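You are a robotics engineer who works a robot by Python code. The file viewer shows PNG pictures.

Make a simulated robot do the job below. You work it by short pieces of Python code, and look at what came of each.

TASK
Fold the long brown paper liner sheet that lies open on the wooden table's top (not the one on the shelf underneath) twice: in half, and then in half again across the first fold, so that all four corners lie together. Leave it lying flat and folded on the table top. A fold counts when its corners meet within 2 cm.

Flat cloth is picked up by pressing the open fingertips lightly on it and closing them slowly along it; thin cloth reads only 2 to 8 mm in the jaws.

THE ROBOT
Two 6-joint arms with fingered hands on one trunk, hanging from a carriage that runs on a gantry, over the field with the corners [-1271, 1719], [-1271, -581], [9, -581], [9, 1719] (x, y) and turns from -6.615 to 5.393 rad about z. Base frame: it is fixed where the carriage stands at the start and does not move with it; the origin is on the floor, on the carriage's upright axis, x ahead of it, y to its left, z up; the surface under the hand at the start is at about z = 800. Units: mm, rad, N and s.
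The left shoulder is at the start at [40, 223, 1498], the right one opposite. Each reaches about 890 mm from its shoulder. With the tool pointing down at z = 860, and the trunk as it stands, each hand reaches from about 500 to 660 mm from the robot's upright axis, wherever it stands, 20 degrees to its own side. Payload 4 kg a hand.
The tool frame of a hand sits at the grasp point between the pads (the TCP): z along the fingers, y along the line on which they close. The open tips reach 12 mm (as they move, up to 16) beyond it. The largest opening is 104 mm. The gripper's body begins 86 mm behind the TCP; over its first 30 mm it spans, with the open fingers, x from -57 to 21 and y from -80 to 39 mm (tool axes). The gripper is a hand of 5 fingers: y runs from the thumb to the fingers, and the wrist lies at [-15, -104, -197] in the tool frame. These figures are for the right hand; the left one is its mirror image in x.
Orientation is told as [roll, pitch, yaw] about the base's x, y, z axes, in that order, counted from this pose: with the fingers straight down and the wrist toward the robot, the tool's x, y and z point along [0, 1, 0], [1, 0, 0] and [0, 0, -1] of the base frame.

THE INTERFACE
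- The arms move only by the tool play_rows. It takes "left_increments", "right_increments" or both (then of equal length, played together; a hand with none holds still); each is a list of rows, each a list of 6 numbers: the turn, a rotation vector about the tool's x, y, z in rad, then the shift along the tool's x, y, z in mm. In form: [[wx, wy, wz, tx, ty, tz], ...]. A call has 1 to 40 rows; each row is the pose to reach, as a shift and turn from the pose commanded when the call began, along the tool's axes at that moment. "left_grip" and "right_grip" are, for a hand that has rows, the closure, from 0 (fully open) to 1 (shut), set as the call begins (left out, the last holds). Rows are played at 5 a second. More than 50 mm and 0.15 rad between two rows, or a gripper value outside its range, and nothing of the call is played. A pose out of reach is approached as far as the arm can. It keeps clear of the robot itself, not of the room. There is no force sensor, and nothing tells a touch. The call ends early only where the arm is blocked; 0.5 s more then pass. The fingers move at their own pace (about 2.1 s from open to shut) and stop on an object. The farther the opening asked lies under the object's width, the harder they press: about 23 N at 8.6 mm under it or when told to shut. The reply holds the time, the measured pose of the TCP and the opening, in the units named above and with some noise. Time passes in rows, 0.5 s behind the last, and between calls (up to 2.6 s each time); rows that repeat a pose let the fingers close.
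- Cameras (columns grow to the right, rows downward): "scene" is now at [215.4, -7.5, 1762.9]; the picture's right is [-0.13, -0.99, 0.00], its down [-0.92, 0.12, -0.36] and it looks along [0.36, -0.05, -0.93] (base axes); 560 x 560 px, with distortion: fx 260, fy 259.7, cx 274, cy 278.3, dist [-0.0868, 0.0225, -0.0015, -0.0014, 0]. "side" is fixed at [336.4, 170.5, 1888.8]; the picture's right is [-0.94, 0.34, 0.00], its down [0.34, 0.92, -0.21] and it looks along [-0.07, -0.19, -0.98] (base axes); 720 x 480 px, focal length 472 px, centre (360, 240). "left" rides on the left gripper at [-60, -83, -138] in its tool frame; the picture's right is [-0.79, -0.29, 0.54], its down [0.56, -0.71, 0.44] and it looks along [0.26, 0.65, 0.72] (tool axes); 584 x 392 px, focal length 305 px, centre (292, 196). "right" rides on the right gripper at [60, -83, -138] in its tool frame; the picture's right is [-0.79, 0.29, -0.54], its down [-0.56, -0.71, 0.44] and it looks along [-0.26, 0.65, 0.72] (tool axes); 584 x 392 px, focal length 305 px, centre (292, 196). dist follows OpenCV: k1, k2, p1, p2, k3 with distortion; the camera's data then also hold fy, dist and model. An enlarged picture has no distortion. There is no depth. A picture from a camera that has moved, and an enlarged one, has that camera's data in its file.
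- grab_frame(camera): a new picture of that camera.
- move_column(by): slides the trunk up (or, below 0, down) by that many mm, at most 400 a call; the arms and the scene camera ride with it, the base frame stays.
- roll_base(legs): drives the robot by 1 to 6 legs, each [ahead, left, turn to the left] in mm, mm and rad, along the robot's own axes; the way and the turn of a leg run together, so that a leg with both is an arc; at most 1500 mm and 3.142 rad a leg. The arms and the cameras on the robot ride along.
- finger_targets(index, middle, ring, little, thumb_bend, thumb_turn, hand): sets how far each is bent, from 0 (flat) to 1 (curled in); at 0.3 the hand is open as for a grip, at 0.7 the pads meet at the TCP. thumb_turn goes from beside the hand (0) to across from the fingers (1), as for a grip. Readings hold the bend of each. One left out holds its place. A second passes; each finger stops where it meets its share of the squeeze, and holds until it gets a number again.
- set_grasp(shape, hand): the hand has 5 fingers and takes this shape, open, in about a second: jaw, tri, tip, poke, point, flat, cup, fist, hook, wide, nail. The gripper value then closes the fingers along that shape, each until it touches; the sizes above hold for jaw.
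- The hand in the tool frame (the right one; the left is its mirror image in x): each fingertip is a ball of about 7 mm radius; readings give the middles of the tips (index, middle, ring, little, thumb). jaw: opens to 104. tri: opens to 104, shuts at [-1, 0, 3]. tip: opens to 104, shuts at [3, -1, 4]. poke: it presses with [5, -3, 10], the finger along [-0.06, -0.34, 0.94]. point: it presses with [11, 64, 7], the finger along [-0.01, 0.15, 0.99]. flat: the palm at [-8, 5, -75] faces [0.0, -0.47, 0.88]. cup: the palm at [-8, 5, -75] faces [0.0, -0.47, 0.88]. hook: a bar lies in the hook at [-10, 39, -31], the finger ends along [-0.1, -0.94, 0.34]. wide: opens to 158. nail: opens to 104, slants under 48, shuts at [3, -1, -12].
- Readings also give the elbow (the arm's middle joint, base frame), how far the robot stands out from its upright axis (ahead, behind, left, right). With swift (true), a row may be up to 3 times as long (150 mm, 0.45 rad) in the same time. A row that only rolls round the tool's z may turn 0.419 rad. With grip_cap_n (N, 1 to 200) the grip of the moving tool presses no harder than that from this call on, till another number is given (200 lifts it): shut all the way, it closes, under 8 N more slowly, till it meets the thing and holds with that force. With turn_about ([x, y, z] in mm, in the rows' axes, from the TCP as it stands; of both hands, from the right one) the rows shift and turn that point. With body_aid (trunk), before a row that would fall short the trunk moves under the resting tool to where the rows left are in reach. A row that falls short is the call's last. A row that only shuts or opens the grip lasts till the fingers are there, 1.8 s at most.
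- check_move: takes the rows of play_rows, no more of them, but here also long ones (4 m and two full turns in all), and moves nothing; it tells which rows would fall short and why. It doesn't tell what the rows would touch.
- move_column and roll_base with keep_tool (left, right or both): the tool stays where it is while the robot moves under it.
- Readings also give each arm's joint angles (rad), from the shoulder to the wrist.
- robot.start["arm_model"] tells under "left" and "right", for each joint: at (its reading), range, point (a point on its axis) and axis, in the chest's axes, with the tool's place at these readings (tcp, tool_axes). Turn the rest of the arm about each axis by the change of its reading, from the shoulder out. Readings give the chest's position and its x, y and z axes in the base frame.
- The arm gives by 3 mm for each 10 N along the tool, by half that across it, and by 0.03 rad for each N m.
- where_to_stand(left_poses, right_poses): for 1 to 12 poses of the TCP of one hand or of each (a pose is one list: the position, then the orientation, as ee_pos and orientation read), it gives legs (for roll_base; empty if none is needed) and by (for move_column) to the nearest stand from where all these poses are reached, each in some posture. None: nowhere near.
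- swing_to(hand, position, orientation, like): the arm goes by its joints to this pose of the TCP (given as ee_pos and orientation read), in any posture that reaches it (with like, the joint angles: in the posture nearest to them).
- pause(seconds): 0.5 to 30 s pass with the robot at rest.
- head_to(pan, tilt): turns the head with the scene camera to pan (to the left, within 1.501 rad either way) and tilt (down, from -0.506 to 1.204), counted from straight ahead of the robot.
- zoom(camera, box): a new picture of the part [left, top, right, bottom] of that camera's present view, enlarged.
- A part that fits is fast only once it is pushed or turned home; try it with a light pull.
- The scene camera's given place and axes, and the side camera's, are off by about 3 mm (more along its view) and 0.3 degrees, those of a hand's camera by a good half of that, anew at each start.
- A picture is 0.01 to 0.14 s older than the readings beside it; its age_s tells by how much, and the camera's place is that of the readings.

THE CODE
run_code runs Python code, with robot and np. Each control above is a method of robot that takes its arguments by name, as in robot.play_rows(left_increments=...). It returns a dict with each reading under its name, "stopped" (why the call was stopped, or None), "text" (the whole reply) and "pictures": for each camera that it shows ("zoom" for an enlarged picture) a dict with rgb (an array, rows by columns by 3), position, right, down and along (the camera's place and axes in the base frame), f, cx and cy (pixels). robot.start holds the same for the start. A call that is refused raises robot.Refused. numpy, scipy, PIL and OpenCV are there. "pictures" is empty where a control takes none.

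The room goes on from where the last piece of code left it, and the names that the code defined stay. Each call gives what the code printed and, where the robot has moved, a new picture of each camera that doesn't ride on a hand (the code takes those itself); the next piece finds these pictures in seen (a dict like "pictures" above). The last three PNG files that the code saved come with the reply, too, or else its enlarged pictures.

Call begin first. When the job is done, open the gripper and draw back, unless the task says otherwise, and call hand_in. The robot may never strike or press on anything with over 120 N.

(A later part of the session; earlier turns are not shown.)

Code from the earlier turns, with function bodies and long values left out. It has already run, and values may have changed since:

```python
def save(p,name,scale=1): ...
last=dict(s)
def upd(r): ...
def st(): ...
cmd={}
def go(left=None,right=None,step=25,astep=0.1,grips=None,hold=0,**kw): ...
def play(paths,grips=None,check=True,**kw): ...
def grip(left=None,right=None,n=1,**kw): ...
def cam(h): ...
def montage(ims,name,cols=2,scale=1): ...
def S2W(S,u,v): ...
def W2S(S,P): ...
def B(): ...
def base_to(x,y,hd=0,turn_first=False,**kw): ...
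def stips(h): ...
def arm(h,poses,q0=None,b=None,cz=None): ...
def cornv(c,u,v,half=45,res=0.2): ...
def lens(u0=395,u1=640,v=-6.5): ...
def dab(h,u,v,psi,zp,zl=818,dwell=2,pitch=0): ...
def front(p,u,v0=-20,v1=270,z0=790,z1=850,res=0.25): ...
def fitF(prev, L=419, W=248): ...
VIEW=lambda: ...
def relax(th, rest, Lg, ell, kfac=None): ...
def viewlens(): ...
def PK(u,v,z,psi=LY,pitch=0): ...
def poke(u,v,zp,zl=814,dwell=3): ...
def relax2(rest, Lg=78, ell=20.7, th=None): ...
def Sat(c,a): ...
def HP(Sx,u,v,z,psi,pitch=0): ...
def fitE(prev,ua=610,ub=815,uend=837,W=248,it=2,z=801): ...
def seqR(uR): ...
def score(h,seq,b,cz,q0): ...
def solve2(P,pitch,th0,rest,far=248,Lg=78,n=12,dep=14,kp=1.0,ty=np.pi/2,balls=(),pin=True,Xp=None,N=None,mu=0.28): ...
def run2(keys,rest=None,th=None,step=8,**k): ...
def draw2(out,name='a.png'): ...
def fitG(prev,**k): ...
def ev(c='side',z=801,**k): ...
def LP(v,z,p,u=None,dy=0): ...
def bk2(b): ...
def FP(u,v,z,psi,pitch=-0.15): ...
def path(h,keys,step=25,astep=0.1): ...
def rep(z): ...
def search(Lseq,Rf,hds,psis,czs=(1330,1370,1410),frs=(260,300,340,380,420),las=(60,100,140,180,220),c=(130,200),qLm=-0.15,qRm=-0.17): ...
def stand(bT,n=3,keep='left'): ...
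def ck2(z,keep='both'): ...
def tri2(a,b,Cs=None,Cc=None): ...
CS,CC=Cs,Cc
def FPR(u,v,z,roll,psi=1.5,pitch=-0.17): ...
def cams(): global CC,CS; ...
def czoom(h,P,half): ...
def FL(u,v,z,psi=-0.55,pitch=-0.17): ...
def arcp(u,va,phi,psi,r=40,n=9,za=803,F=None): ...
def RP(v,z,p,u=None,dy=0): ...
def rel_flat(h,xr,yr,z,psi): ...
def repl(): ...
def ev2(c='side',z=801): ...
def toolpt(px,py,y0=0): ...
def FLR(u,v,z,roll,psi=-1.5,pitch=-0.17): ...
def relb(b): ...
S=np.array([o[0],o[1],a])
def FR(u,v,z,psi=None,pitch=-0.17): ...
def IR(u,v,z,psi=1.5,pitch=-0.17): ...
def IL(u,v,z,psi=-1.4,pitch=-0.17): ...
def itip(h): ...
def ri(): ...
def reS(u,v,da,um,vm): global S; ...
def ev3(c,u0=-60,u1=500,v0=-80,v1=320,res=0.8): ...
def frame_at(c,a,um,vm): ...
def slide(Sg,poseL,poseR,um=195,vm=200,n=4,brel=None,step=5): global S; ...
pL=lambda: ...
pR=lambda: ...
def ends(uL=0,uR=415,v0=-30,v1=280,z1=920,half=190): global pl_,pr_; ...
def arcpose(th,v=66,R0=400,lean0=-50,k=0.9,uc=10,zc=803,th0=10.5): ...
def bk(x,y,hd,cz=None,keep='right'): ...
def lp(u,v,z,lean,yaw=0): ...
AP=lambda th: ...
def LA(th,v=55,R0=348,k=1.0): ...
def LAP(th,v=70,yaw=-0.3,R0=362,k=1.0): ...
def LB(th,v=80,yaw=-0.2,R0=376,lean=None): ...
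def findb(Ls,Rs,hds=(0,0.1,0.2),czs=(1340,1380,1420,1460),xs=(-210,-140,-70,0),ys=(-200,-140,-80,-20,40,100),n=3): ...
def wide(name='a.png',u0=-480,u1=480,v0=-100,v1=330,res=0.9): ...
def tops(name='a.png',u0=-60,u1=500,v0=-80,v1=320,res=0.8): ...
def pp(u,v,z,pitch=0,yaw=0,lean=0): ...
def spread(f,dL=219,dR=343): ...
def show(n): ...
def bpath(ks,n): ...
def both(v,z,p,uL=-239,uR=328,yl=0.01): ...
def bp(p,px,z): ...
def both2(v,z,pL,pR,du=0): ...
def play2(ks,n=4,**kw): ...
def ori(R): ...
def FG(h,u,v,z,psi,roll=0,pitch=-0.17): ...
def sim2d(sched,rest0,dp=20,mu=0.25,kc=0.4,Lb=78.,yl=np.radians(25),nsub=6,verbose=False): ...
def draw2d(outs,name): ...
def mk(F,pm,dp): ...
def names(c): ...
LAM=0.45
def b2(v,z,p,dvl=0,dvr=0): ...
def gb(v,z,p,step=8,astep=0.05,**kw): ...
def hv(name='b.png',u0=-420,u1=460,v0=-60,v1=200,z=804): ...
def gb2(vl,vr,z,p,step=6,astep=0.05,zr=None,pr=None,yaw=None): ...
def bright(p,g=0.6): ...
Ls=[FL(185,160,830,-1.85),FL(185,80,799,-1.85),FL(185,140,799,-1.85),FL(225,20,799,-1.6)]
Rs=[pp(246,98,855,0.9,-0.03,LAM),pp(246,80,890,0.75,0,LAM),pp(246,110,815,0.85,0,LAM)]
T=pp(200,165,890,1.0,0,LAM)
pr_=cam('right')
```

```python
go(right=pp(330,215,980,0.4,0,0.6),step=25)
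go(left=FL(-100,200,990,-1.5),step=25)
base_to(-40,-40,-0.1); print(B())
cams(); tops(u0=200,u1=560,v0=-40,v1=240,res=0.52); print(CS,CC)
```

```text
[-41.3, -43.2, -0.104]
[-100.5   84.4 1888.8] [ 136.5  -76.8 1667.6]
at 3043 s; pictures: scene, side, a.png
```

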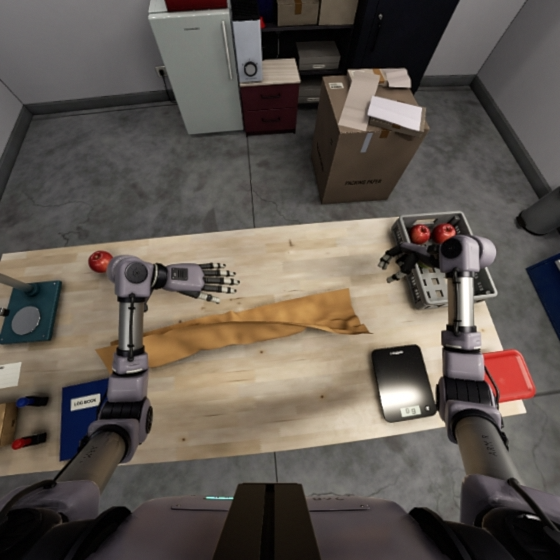

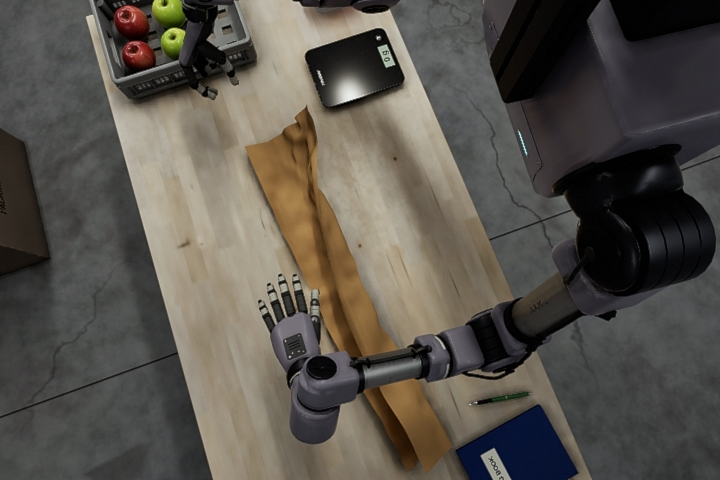

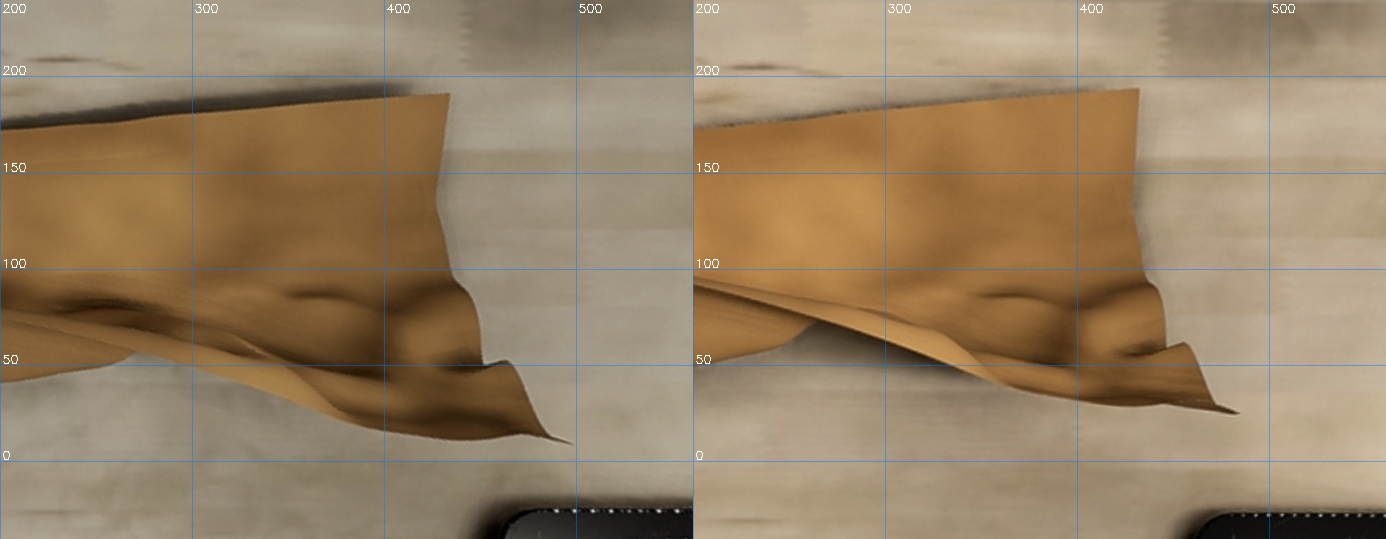

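```python
print(tri2((498,9),(484,25)),tri2((435,191),(432,193)),tri2((465,52),(456,62)),tri2((443,88),(441,91)))
P,R=cmd['right']; go(right=(np.r_[S2W(S,380,130),1010],R),step=25)
T=FR(330,165,990,1.2); go(right=(cmd['right'][0],T[1]),step=20)
upd(robot.set_grasp(shape='flat',hand='right')); play({'right':[cmd['right']]},{'right':0.4},grip_cap_n=200)
Ls=[FL(0,150,900,-1.85),FL(0,142,802,-1.85),FL(-60,170,802,-1.85)]
Rs=[FR(330,165,900,1.3),FR(330,160,802,1.3),FR(270,150,802,1.3)]
b=findb(Ls,Rs,hds=(-0.15,0,0.15),czs=(1370,1400),xs=(-90,-45,0),ys=(-100,-50,0,50),n=3)
```

```text
[448.7  14.9 890.    1. ] [428.1 189.3 814.    1.3] [435.8  53.4 856.5   0.8] [435.6  88.  816.    0.3]
(0.13, -0.15, 1370, 0, 0, [0.0, 0.28, 0.22, 0.22, 1.16, 1041.1, -1.65], [0.0, 0.3, 0.43, 0.25, 1.2, 1041.61, -1.46])
(0.09, -0.15, 1370, 0, -50, [0.0, 0.24, 0.26, 0.32, 1.06, 1050.91, -1.65], [0.0, 0.35, 0.41, 0.14, 1.33, 1031.98, -1.46])
(0.08, -0.15, 1370, 0, 50, [0.0, 0.31, 0.18, 0.11, 1.22, 1034.7, -1.64], [0.0, 0.23, 0.42, 0.35, 1.02, 1055.08, -1.47])
at 3055 s; pictures: scene, side
```

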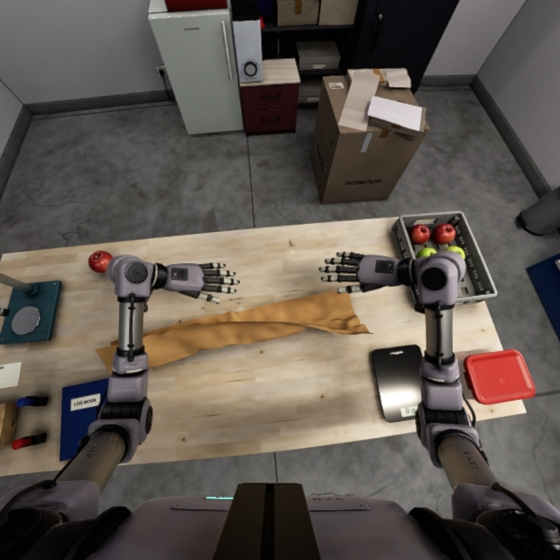

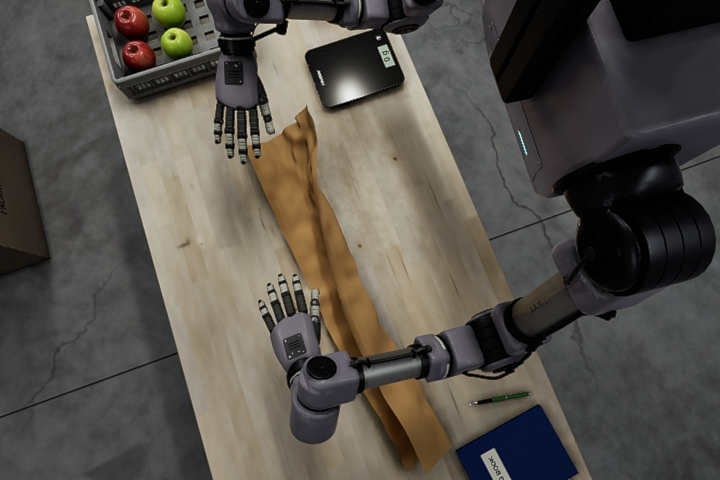

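```python
ck2(1378,'both')
go(left=FL(10,175,900,-1.85),right=FR(305,165,900,1.3),step=25)
go(left=FL(10,165,835,-1.85),right=FR(305,158,835,1.3),step=15)
go(left=FG('left',10,142,830,-1.85,0.1),step=10)
go(left=FG('left',10,142,804,-1.85,0.1),right=FR(305,156,804,1.3),step=7,hold=1); print(stips('left'),stips('right'))
go(left=FG('left',-55,160,804,-1.92,0.1),right=FR(240,153,804,1.23),step=7)
go(left=FG('left',-55,162,825,-1.92,0.1),right=FR(240,155,830,1.23),step=7)
go(left=FL(-55,205,850,-1.85),right=FR(245,175,870,1.23),step=15)
go(left=FL(-30,215,960,-1.6),right=FR(330,200,980,1.23),step=25)
wide(u0=-500,u1=500,v0=-80,v1=240)
```

```text
col None 1378.7 [-38.7 172.5 955.2] [ 379.9  130.7 1010. ]
[[-4.0, 120.0, 808.0], [13.0, 142.0, 808.0], [10.0, 169.0, 812.0], [-7.0, 198.0, 822.0], [-53.0, 106.0, 821.0]] [[307.0, 129.0, 810.0], [304.0, 156.0, 807.0], [319.0, 176.0, 810.0], [350.0, 193.0, 817.0], [342.0, 94.0, 824.0]]
at 3072 s; pictures: scene, side, a.png
```

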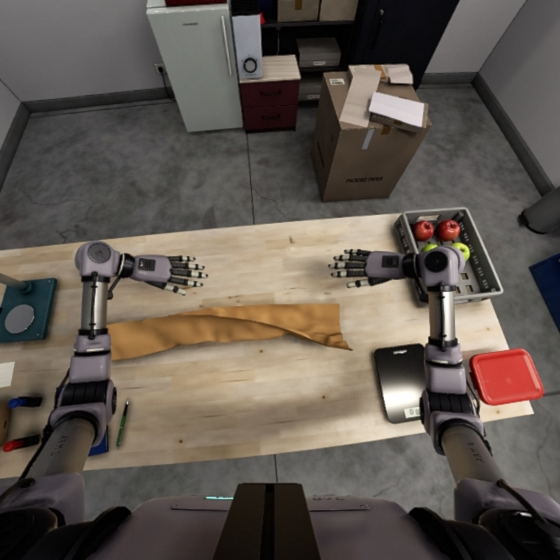

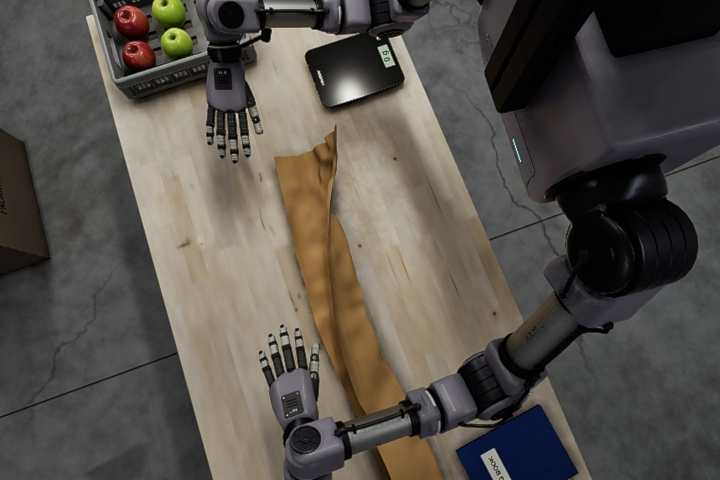

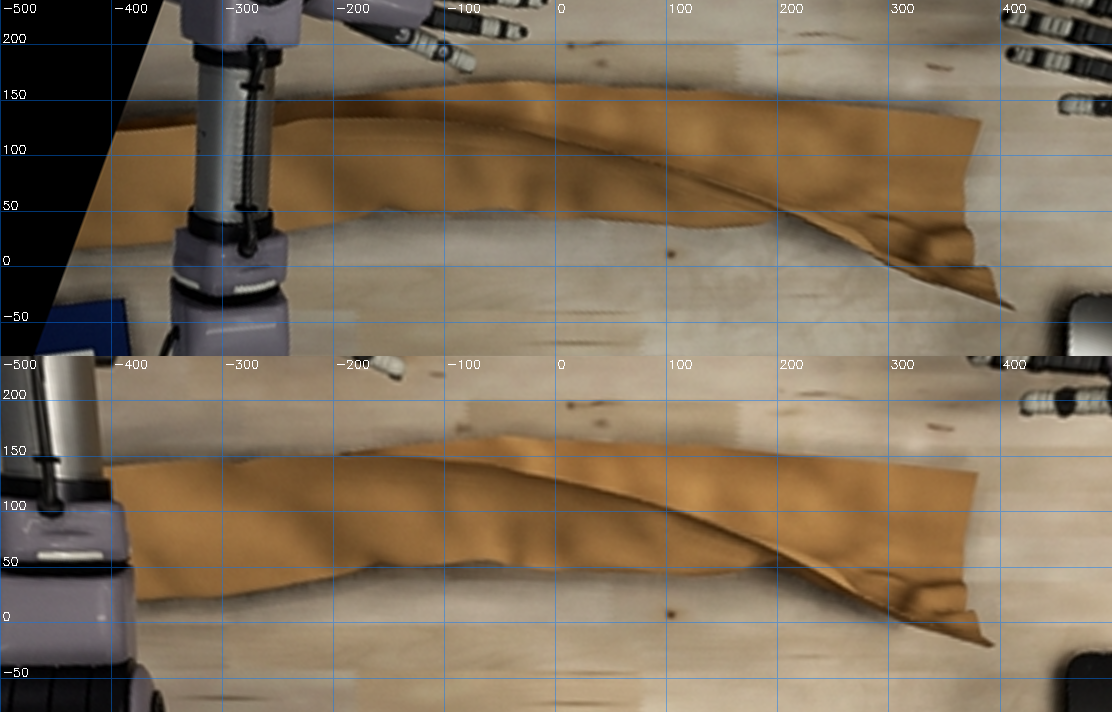

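```python
S0_=S.copy()
S=frame_at(S2W(S,376,131),-0.09,418,124); print(S)
for psi in (-0.8,-1.1):
    Ls=[FL(365,-90,830,psi),FL(365,-57,812,psi),FL(365,0,865,psi),FL(365,62,812,psi)]
    Rs=[FR(383,40,880,1.45),FR(383,33,802,1.45),FR(450,33,815,1.45)]
    try: b=findb(Ls,Rs,hds=(-0.3,-0.15,0,0.15),czs=(1350,1380),xs=(-200,-150,-100,-50),ys=(-320,-280,-240,-200,-160),n=3)
    except Exception as e: print(e)
```

```text
[297.071 121.453  -0.09 ]
(-0.05, 0, 1380, -200, -280, [0.0, 0.39, 0.23, -0.17, 1.5, 1038.25, -1.05], [0.0, 0.35, 0.27, -0.13, 1.21, 1050.18, -1.31])
(-0.05, 0.15, 1380, -100, -320, [0.0, 0.36, 0.23, -0.17, 1.7, 1040.18, -1.13], [0.0, 0.39, 0.25, -0.16, 1.66, 1036.4, -1.27])
(-0.06, 0.15, 1380, -200, -320, [0.0, 0.4, 0.22, -0.18, 1.38, 1039.5, -1.12], [0.0, 0.39, 0.33, -0.07, 1.35, 1041.0, -1.24])
(0.04, 0.15, 1380, -200, -320, [0.0, 0.31, 0.32, -0.08, 1.1, 1034.73, -1.29], [0.0, 0.39, 0.33, -0.07, 1.35, 1041.0, -1.24])
(0.03, 0.15, 1350, -200, -320, [0.0, 0.36, 0.31, -0.09, 1.25, 1004.82, -1.37], [0.0, 0.42, 0.32, -0.08, 1.47, 1009.69, -1.32])
(0.01, 0.15, 1380, -150, -320, [0.0, 0.39, 0.32, -0.08, 1.34, 1035.02, -1.35], [0.0, 0.42, 0.29, -0.11, 1.52, 1034.95, -1.26])
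at 3072 s; pictures: none, as the robot has not moved
```

```python
go(left=rel_flat('left',480,160,1000,-0.9),right=rel_flat('right',470,-160,1010,1.1),step=30)
base_to(-200,-300,0.08); print(B(),last['chest position'])
go(left=FL(350,-110,930,-1.1),right=FR(400,60,930,1.45),step=25)
go(left=FL(362,-105,815,-1.1),right=FR(384,52,860,1.45),step=15)
st(); print(stips('left'),stips('right'))
def te(name='a.png',u0=200,u1=520,v0=-120,v1=160): tops(name,u0,u1,v0,v1,(u1-u0)/690)
te(); montage([czoom('left',np.r_[S2W(S,400,0),830],200),czoom('right',np.r_[S2W(S,410,0),830],200)],'b.png')
```

```text
[-197.5, -295.8, 0.078] [-197.2, -298.0, 1377.9]
left [116.1, -140.5, 780.6] [0.004, -0.17, -1.188] w 0.0 q [-0.234, 0.0, 0.0, 1.789, 0.794, -1.337, -1.374]
right [283.7, -360.6, 823.8] [0.004, -0.168, 1.355] w 0.0 q [0.19, -0.08, 0.0, 1.471, 0.7, -1.419, -1.292]
base [-197.5, -295.8, 0.078] chest [-197.3, -298.0, 1377.9] t 3082.1
[[363.0, -129.0, 816.0], [363.0, -102.0, 818.0], [343.0, -84.0, 821.0], [310.0, -73.0, 829.0], [340.0, -172.0, 837.0]] [[389.0, 27.0, 865.0], [382.0, 53.0, 861.0], [395.0, 75.0, 864.0], [422.0, 97.0, 872.0], [429.0, -3.0, 880.0]]
at 3082 s; pictures: scene, side, a.png, b.png
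```

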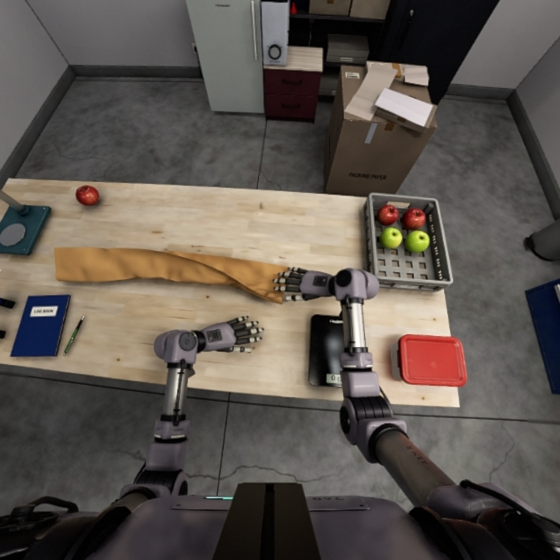

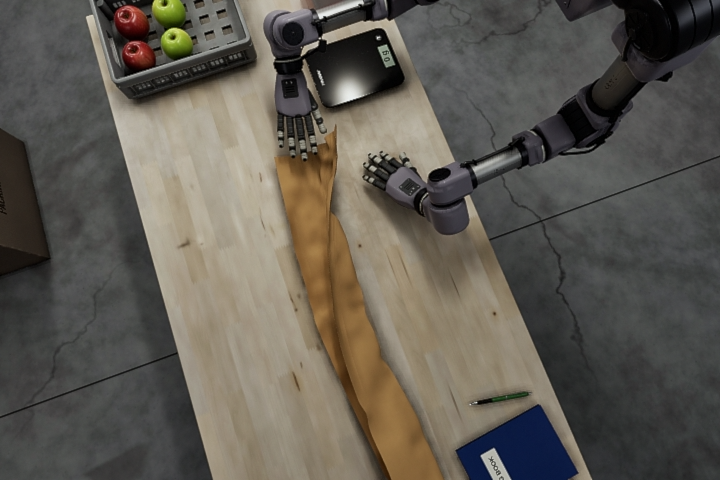

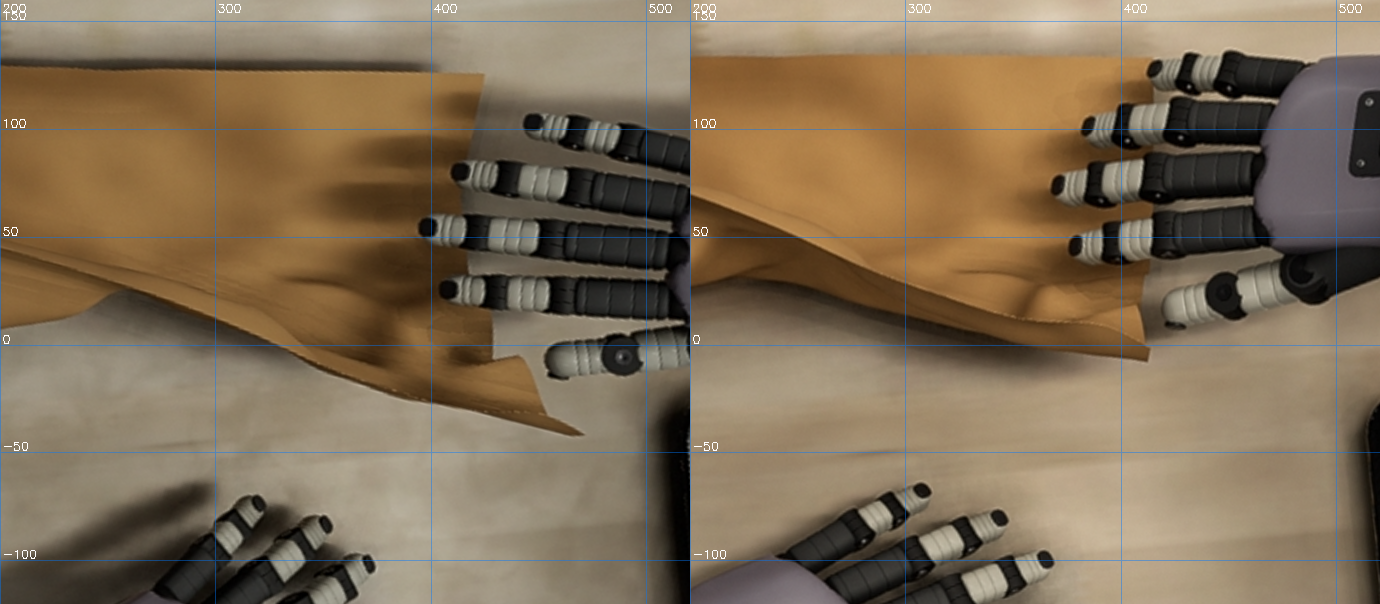

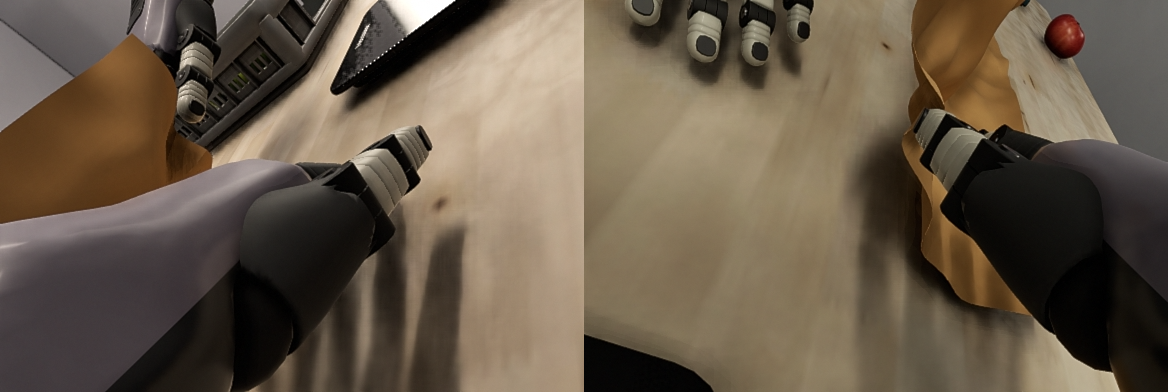

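```python
go(left=FL(385,-68,810,-0.9),right=FR(390,45,835,1.45),step=10)
go(right=FR(390,34,803,1.45),step=5,hold=2)
print(stips('left'),stips('right'),last['left_joint angles'])
te(); montage([czoom('left',np.r_[S2W(S,400,0),830],200),czoom('right',np.r_[S2W(S,410,0),830],200)],'b.png')
```

```text
[[391.0, -93.0, 810.0], [386.0, -66.0, 813.0], [363.0, -52.0, 815.0], [329.0, -48.0, 823.0], [377.0, -139.0, 832.0]] [[397.0, 10.0, 808.0], [388.0, 35.0, 806.0], [402.0, 58.0, 808.0], [430.0, 80.0, 815.0], [436.0, -20.0, 823.0]] [-0.255, -0.154, 0.0, 1.778, 0.625, -1.203, -1.276]
at 3088 s; pictures: scene, side, a.png, b.png
```

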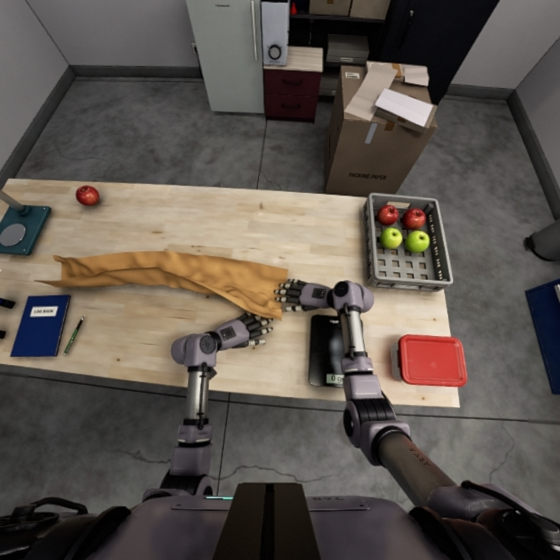

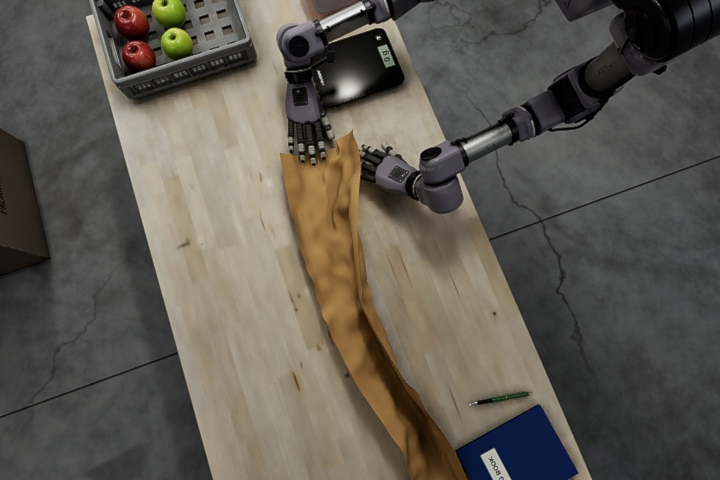

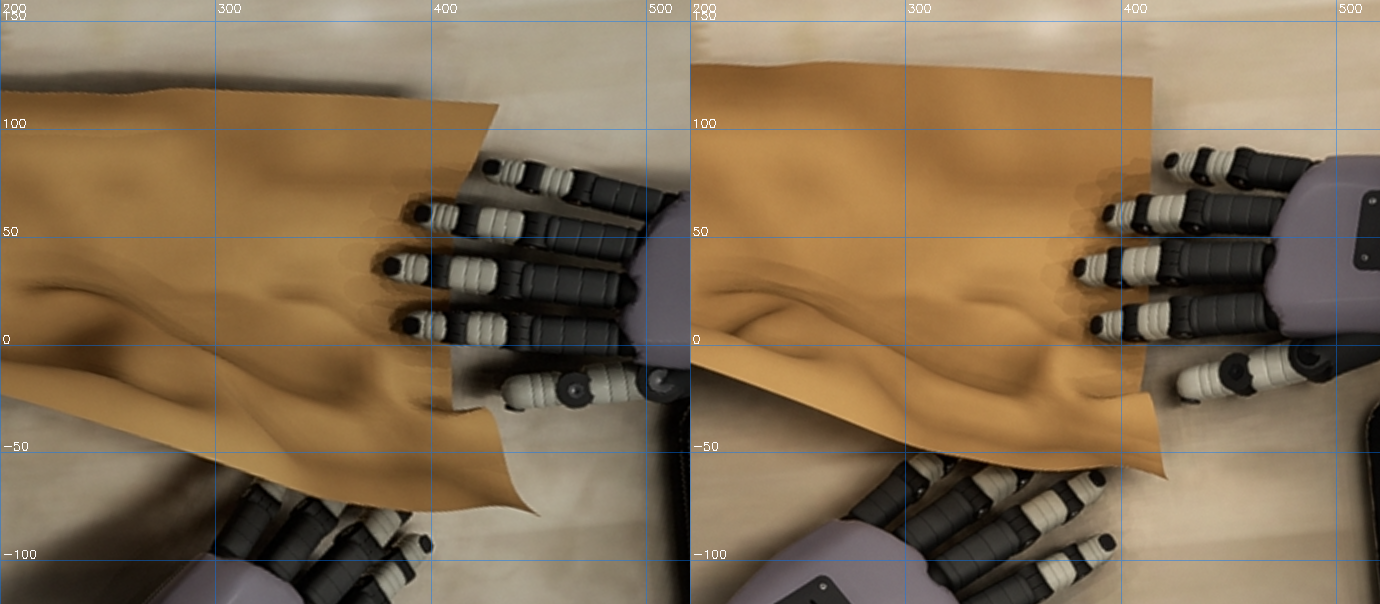

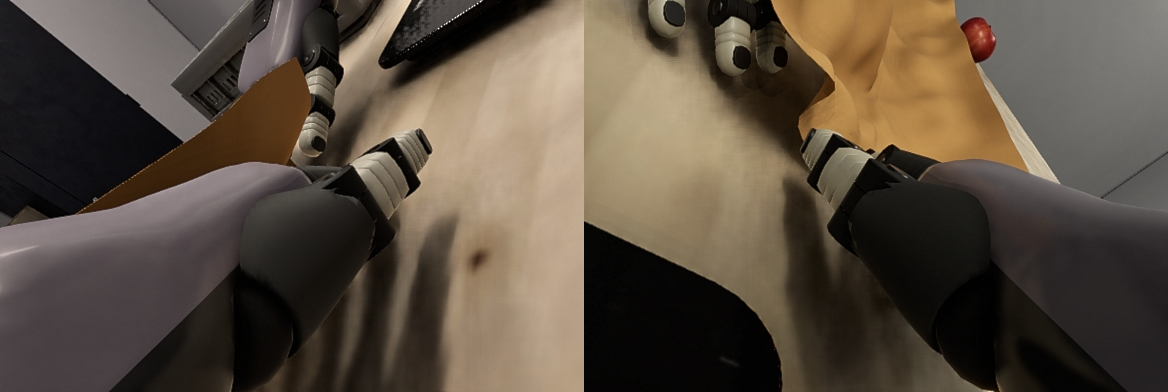

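```python
def arcL(th,r=52,u=372,psi=-0.9,v0=2,z0=803):
    t=np.radians(th); return FL(u,v0-r*np.cos(t)-14,z0+r*np.sin(t)-4,psi)
go(left=FL(372,-60,808,-0.9),step=6)
play({'left':[arcL(t) for t in range(15,96,5)]})
print(stips('left'),last['left_joint angles'])
te(); montage([czoom('left',np.r_[S2W(S,400,0),830],200),czoom('right',np.r_[S2W(S,410,0),830],200)],'b.png')
```

```text
[[381.0, -33.0, 853.0], [376.0, -6.0, 856.0], [354.0, 8.0, 859.0], [319.0, 12.0, 866.0], [367.0, -79.0, 874.0]] [-0.105, -0.15, 0.0, 1.772, 0.593, -1.306, -1.175]
at 3097 s; pictures: scene, side, a.png, b.png
```

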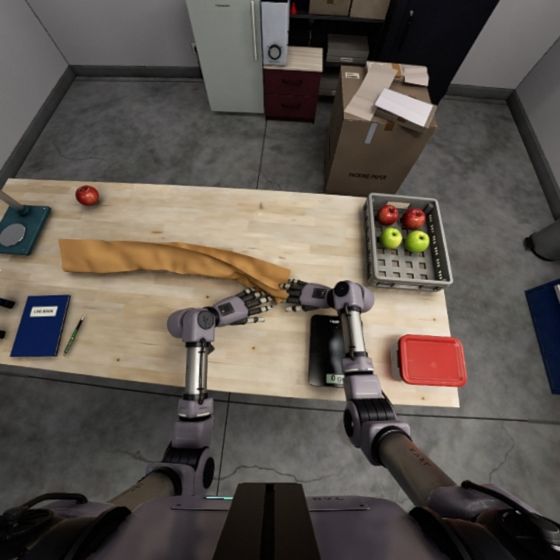

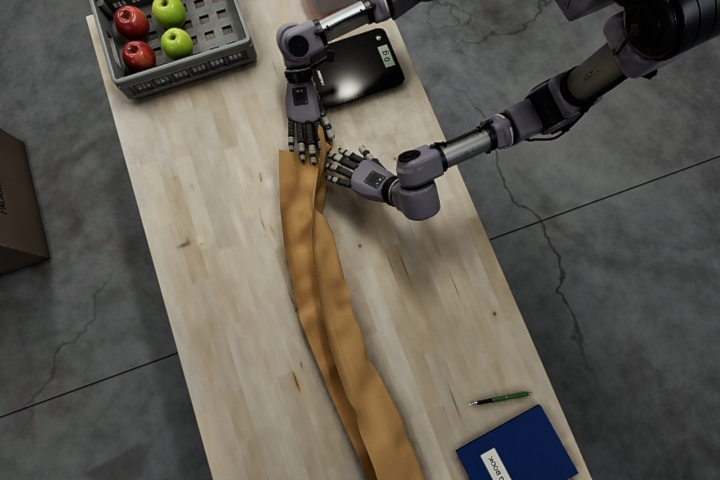

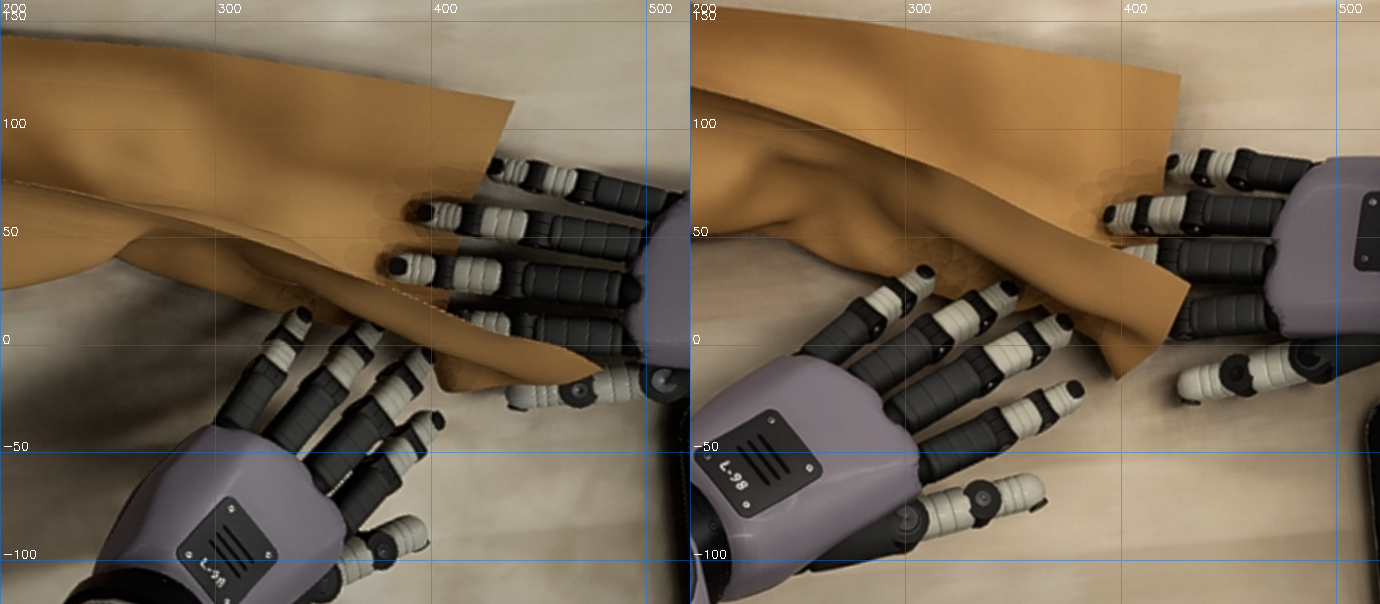

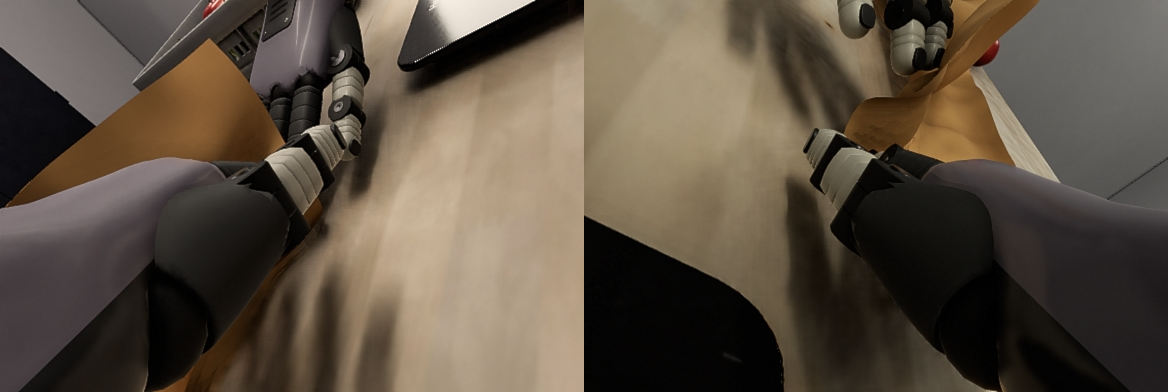

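```python
go(left=FL(372,-60,858,-0.9),step=6)
go(left=FL(360,-130,870,-0.9),step=15)
Rs=[FR(390,34,803,1.45),FR(450,33,815,1.45)]
for lam in (0.6,0.8):
    Ls=[pp(365,-80,880,-0.6,0,-lam),pp(365,-40,880,-0.45,0,-lam),pp(365,30,900,0.3,0,-lam),pp(365,90,860,0.9,0,-lam),pp(365,108,815,0.85,0,-lam)]
    try: b=findb(Ls,Rs,hds=(0,0.15,0.3,0.45),czs=(1380,1410),xs=(-200,-150,-100,-50),ys=(-440,-400,-360,-320,-280),n=3)
    except Exception as e: print(e)
te()
```

```text
(-0.14, 0, 1410, -100, -320, [0.0, 0.17, 0.14, -0.26, 0.73, 1076.51, -0.55], [0.0, 0.42, 0.2, -0.2, 1.43, 1065.33, -1.28])
(-0.19, 0.15, 1380, -100, -360, [0.0, 0.14, 0.09, -0.31, 0.61, 1049.61, -0.69], [0.0, 0.42, 0.19, -0.21, 1.63, 1036.88, -1.27])
(-0.29, 0, 1410, -100, -280, [0.0, 0.16, -0.01, -0.41, 0.67, 1089.22, -0.61], [0.0, 0.42, 0.29, -0.11, 1.45, 1064.75, -1.3])
(-0.08, 0, 1380, -150, -320, [0.0, 0.09, 0.27, -0.13, 0.51, 1037.33, -0.66], [0.0, 0.42, 0.2, -0.2, 1.39, 1038.64, -1.33])
(-0.08, 0, 1410, -100, -320, [0.0, 0.2, 0.26, -0.14, 0.81, 1067.95, -0.67], [0.0, 0.42, 0.2, -0.2, 1.43, 1065.33, -1.28])
(-0.09, 0.15, 1380, -100, -360, [0.0, 0.16, 0.21, -0.19, 0.71, 1038.92, -0.79], [0.0, 0.42, 0.19, -0.21, 1.63, 1036.88, -1.27])
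at 3102 s; pictures: scene, side, a.png
```

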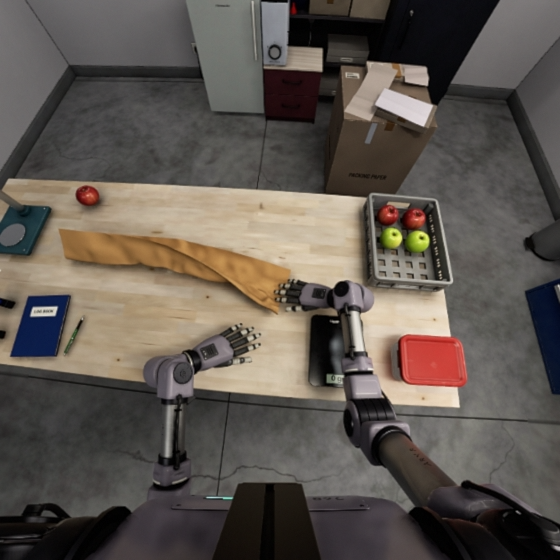

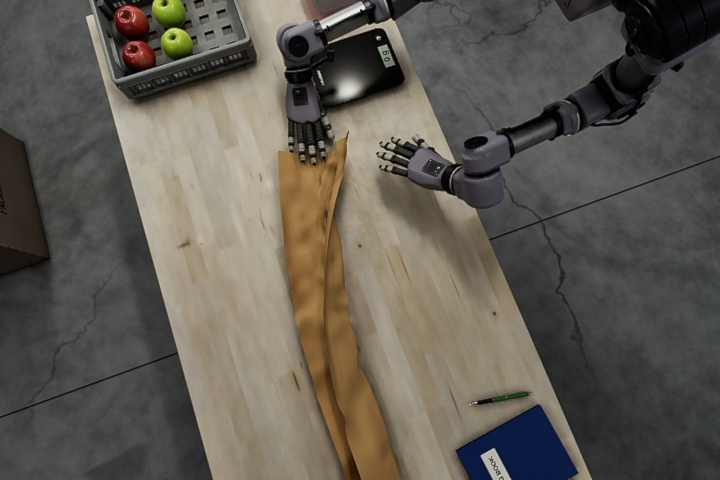

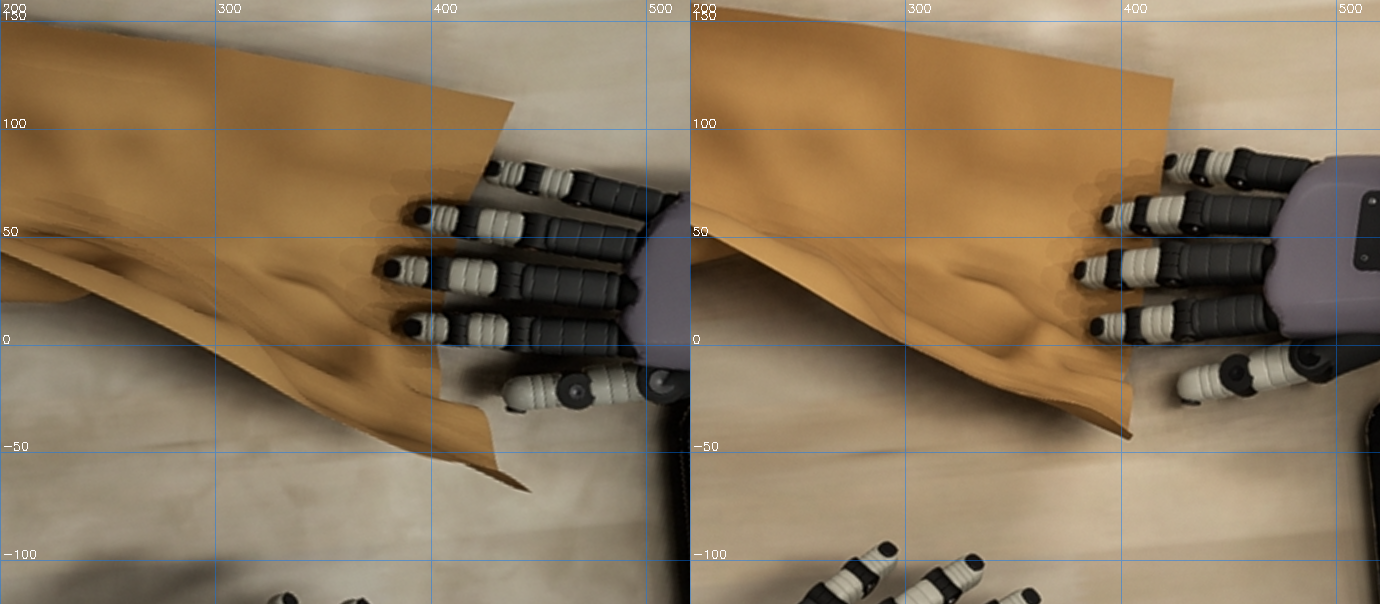

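```python
cams()
def tripl(A,Bq):
    A=np.array(A,float); Bq=np.array(Bq,float); Bd=np.concatenate([np.linspace(p,q,60) for p,q in zip(Bq[:-1],Bq[1:])]); out=[]
    for a in A:
        best=None
        for h in np.arange(0,160,1.):
            P=a+(CS[:2]-a)*h/(CS[2]-801); q=CC[:2]+(P-CC[:2])*(CC[2]-801)/(CC[2]-801-h); d=np.linalg.norm(Bd-q,axis=1).min()
            if best is None or d<best[0]: best=(d,P,h)
        out.append(np.r_[best[1],801+best[2],best[0]])
    return np.array(out)
E=tripl([(200,43),(300,-4),(350,-31),(400,-52),(446,-68)],[(150,78),(200,53),(300,-1),(350,-24),(405,-44)])
print(np.round(E))
EW=[np.r_[S2W(S,e[0],e[1]),e[2]] for e in E]
S=frame_at(S2W(S,426,114),S[2]-0.17,418,121); print(S,[np.round(np.r_[W2S(S,p),p[2]]).tolist() for p in EW],stips('right'))
Rs=[cmd['right'],(cmd['right'][0]+np.r_[S2W(S,60,0)-S2W(S,0,0),10],cmd['right'][1])]
for lam in (0.65,0.8):
    Ls=[pp(350,-60,900,-0.4,0,-lam),pp(350,-25,865,-0.4,0,-lam),pp(350,30,900,0.3,0,-lam),pp(350,90,860,0.9,0,-lam),pp(350,105,825,0.85,0,-lam)]
    try: b=findb(Ls,Rs,hds=(-0.3,-0.15,0,0.15),czs=(1380,1410),xs=(-150,-100,-50,0),ys=(-360,-320,-280,-240,-200,-160),n=3)
    except Exception as e: print(e)
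```

```text
[[179.  42. 892.   2.]
 [285.  -2. 848.   0.]
 [326. -27. 867.   0.]
 [374. -47. 864.   0.]
 [409. -60. 882.   4.]]
[362.848 121.989  -0.26 ] [[187.0, 9.0, 892.0], [298.0, -18.0, 848.0], [343.0, -35.0, 867.0], [394.0, -46.0, 864.0], [431.0, -54.0, 882.0]] [[406.0, 11.0, 809.0], [395.0, 37.0, 808.0], [403.0, 60.0, 810.0], [426.0, 86.0, 818.0], [450.0, -11.0, 825.0]]
(-0.05, -0.3, 1410, -150, -200, [0.0, 0.12, 0.27, -0.14, 0.59, 1068.12, -0.56], [0.0, 0.22, 0.23, -0.17, 0.87, 1100.38, -1.35])
(-0.07, -0.3, 1380, -150, -200, [0.0, 0.21, 0.25, -0.15, 0.84, 1038.9, -0.61], [0.0, 0.3, 0.21, -0.19, 1.07, 1063.28, -1.46])
(-0.07, -0.15, 1380, -150, -240, [0.0, 0.1, 0.22, -0.19, 0.53, 1039.88, -0.75], [0.0, 0.37, 0.26, -0.14, 1.27, 1045.22, -1.42])
(-0.01, -0.15, 1410, -100, -240, [0.0, 0.23, 0.27, -0.13, 0.88, 1067.52, -0.73], [0.0, 0.39, 0.27, -0.13, 1.33, 1067.27, -1.39])
(-0.02, -0.15, 1380, -150, -240, [0.0, 0.13, 0.3, -0.1, 0.64, 1035.68, -0.76], [0.0, 0.37, 0.26, -0.14, 1.27, 1045.22, -1.42])
(-0.03, -0.15, 1380, -100, -240, [0.0, 0.26, 0.26, -0.15, 1.05, 1038.24, -0.75], [0.0, 0.43, 0.25, -0.15, 1.46, 1036.17, -1.47])
at 3102 s; pictures: 5047_zoom.png, 5049_zoom.png
```

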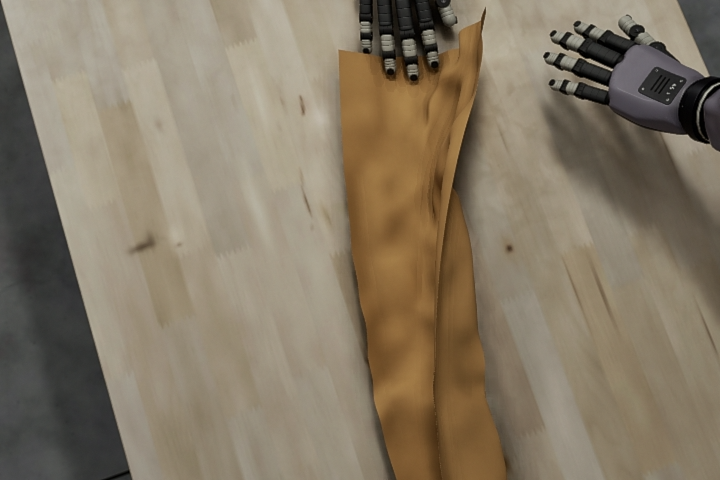

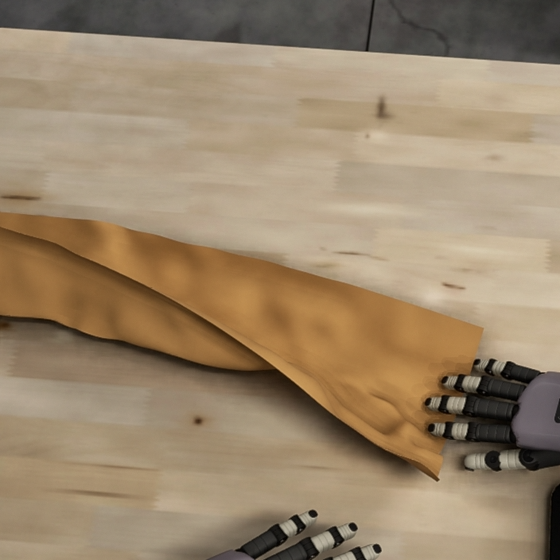

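```python
RP=cmd['right']
go(left=FL(330,-130,950,-0.9+0.17),step=25)
upd(robot.set_grasp(shape='jaw',hand='left'))
LJ=0.75
T=pp(330,-90,960,-0.35,0.15*0,-LJ); print(np.round(arm('left',[cmd['left'],T]),2))
go(left=T,step=20,grips={'left':0.55},grip_cap_n=7)
stand((-110,-235,-0.15),n=2,keep='both'); ck2(1405,'both')
go(right=RP,step=4,hold=1); print(stips('right'))
go(left=pp(350,-52,935,-0.35,-0.1,-LJ),step=12)
st(); print(stips('left')); te(); save(czoom('left',np.r_[S2W(S,360,-35),885],200),'b.png')
```

```text
[[ 0.    0.26  0.19 -0.43  0.28  0.    2.32  0.88 -1.32 -0.86]
 [ 0.    0.34  0.4  -0.24  0.09  0.    2.11  1.07 -1.1  -0.26]]
[-153.3, -271.6, -0.03] [332.2 -88.2 960. ] [500.   32.1 768.9] None
[-111.2, -231.9, -0.145] [333.2 -89.7 961. ] [499.2  32.3 769.8] None
col None 1403.1 [333.3 -89.7 961.2] [498.2  31.4 769.7]
[[405.0, 11.0, 807.0], [393.0, 36.0, 806.0], [402.0, 60.0, 809.0], [426.0, 86.0, 816.0], [450.0, -11.0, 823.0]]
left [223.7, -202.1, 937.1] [-0.749, -0.35, -0.358] w 47.2 q [-0.503, -0.005, 0.0, 2.15, 1.054, -0.922, -0.431]
right [265.6, -364.1, 767.5] [-0.002, -0.178, 1.359] w 0.0 q [0.094, -0.117, 0.0, 1.325, 0.721, -1.401, -1.621]
base [-111.2, -231.8, -0.145] chest [-111.0, -233.5, 1403.1] t 3125.4
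[[361.0, -24.0, 950.0], [348.0, -18.0, 938.0], [332.0, -13.0, 929.0], [308.0, -9.0, 923.0], [349.0, -80.0, 924.0]]
at 3126 s; pictures: scene, side, a.png, b.png
```

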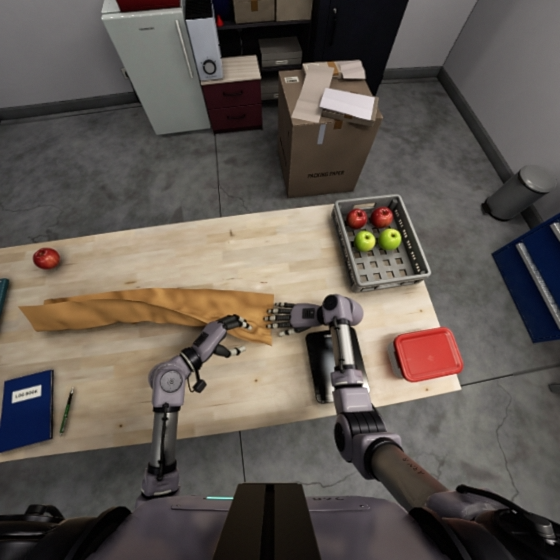

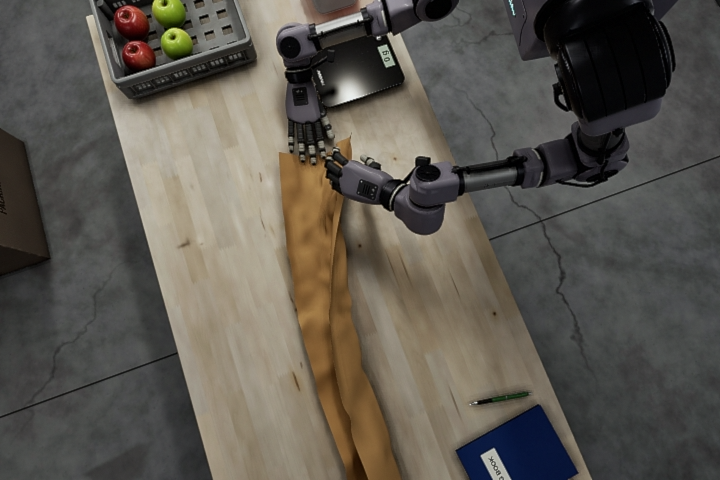

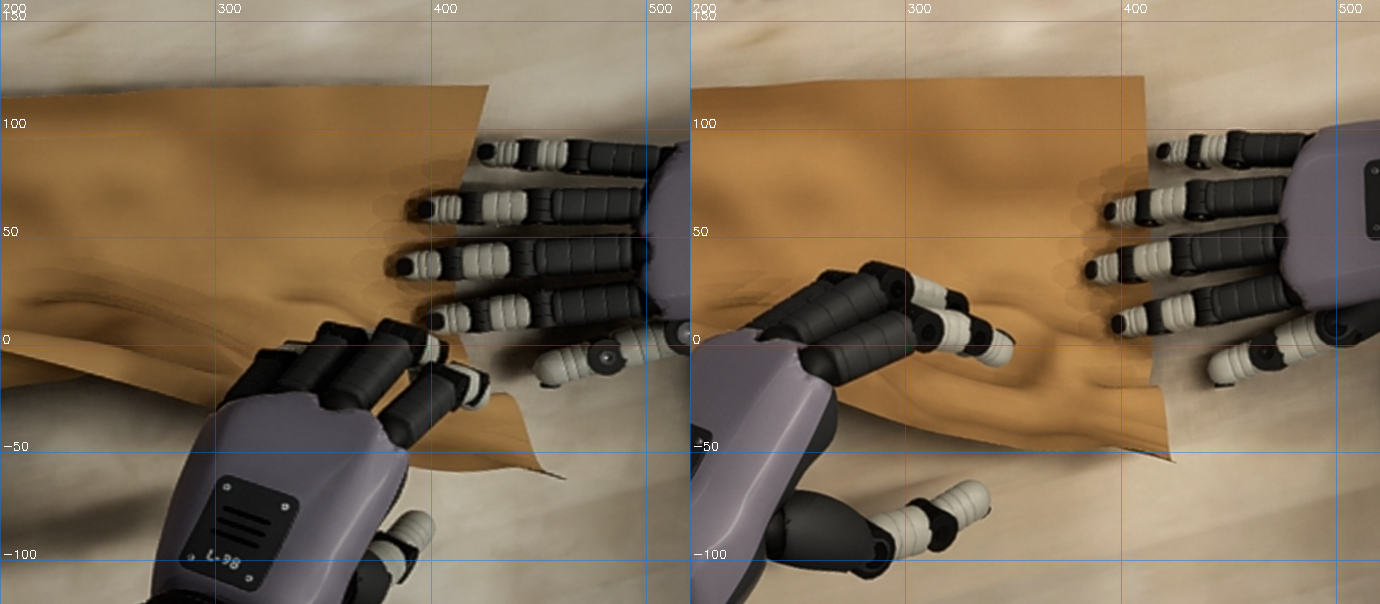

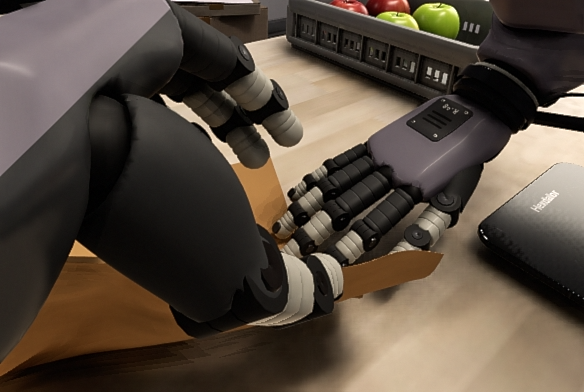

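```python
cams(); pl_=czoom('left',np.r_[S2W(S,360,-35),885],200)
print(tri2((462,-62),(425,-54)))
def ray(p,px):
    d=np.array(p['along'])+np.array(p['right'])*(px[0]-p['cx'])/p['f']+np.array(p['down'])*(px[1]-p['cy'])/p['f']
    return np.array(p['position'],float),d/np.linalg.norm(d)
for px in ((442,254),(345,265),(100,255)):
    print(px,[bp(pl_,px,z).tolist() for z in (855,865,875,885,895)])
```

```text
[426.7 -61.4 877.    2.2]
(442, 254) [[457.0, -38.0, 855.0], [448.0, -45.0, 865.0], [438.0, -52.0, 875.0], [429.0, -59.0, 885.0], [420.0, -67.0, 895.0]]
(345, 265) [[400.0, -23.0, 855.0], [394.0, -31.0, 865.0], [388.0, -39.0, 875.0], [382.0, -47.0, 885.0], [376.0, -56.0, 895.0]]
(100, 255) [[276.0, 36.0, 855.0], [277.0, 24.0, 865.0], [277.0, 13.0, 875.0], [278.0, 2.0, 885.0], [278.0, -9.0, 895.0]]
at 3126 s; pictures: 5081_zoom.png, 5083_zoom.png, 5085_zoom.png
```

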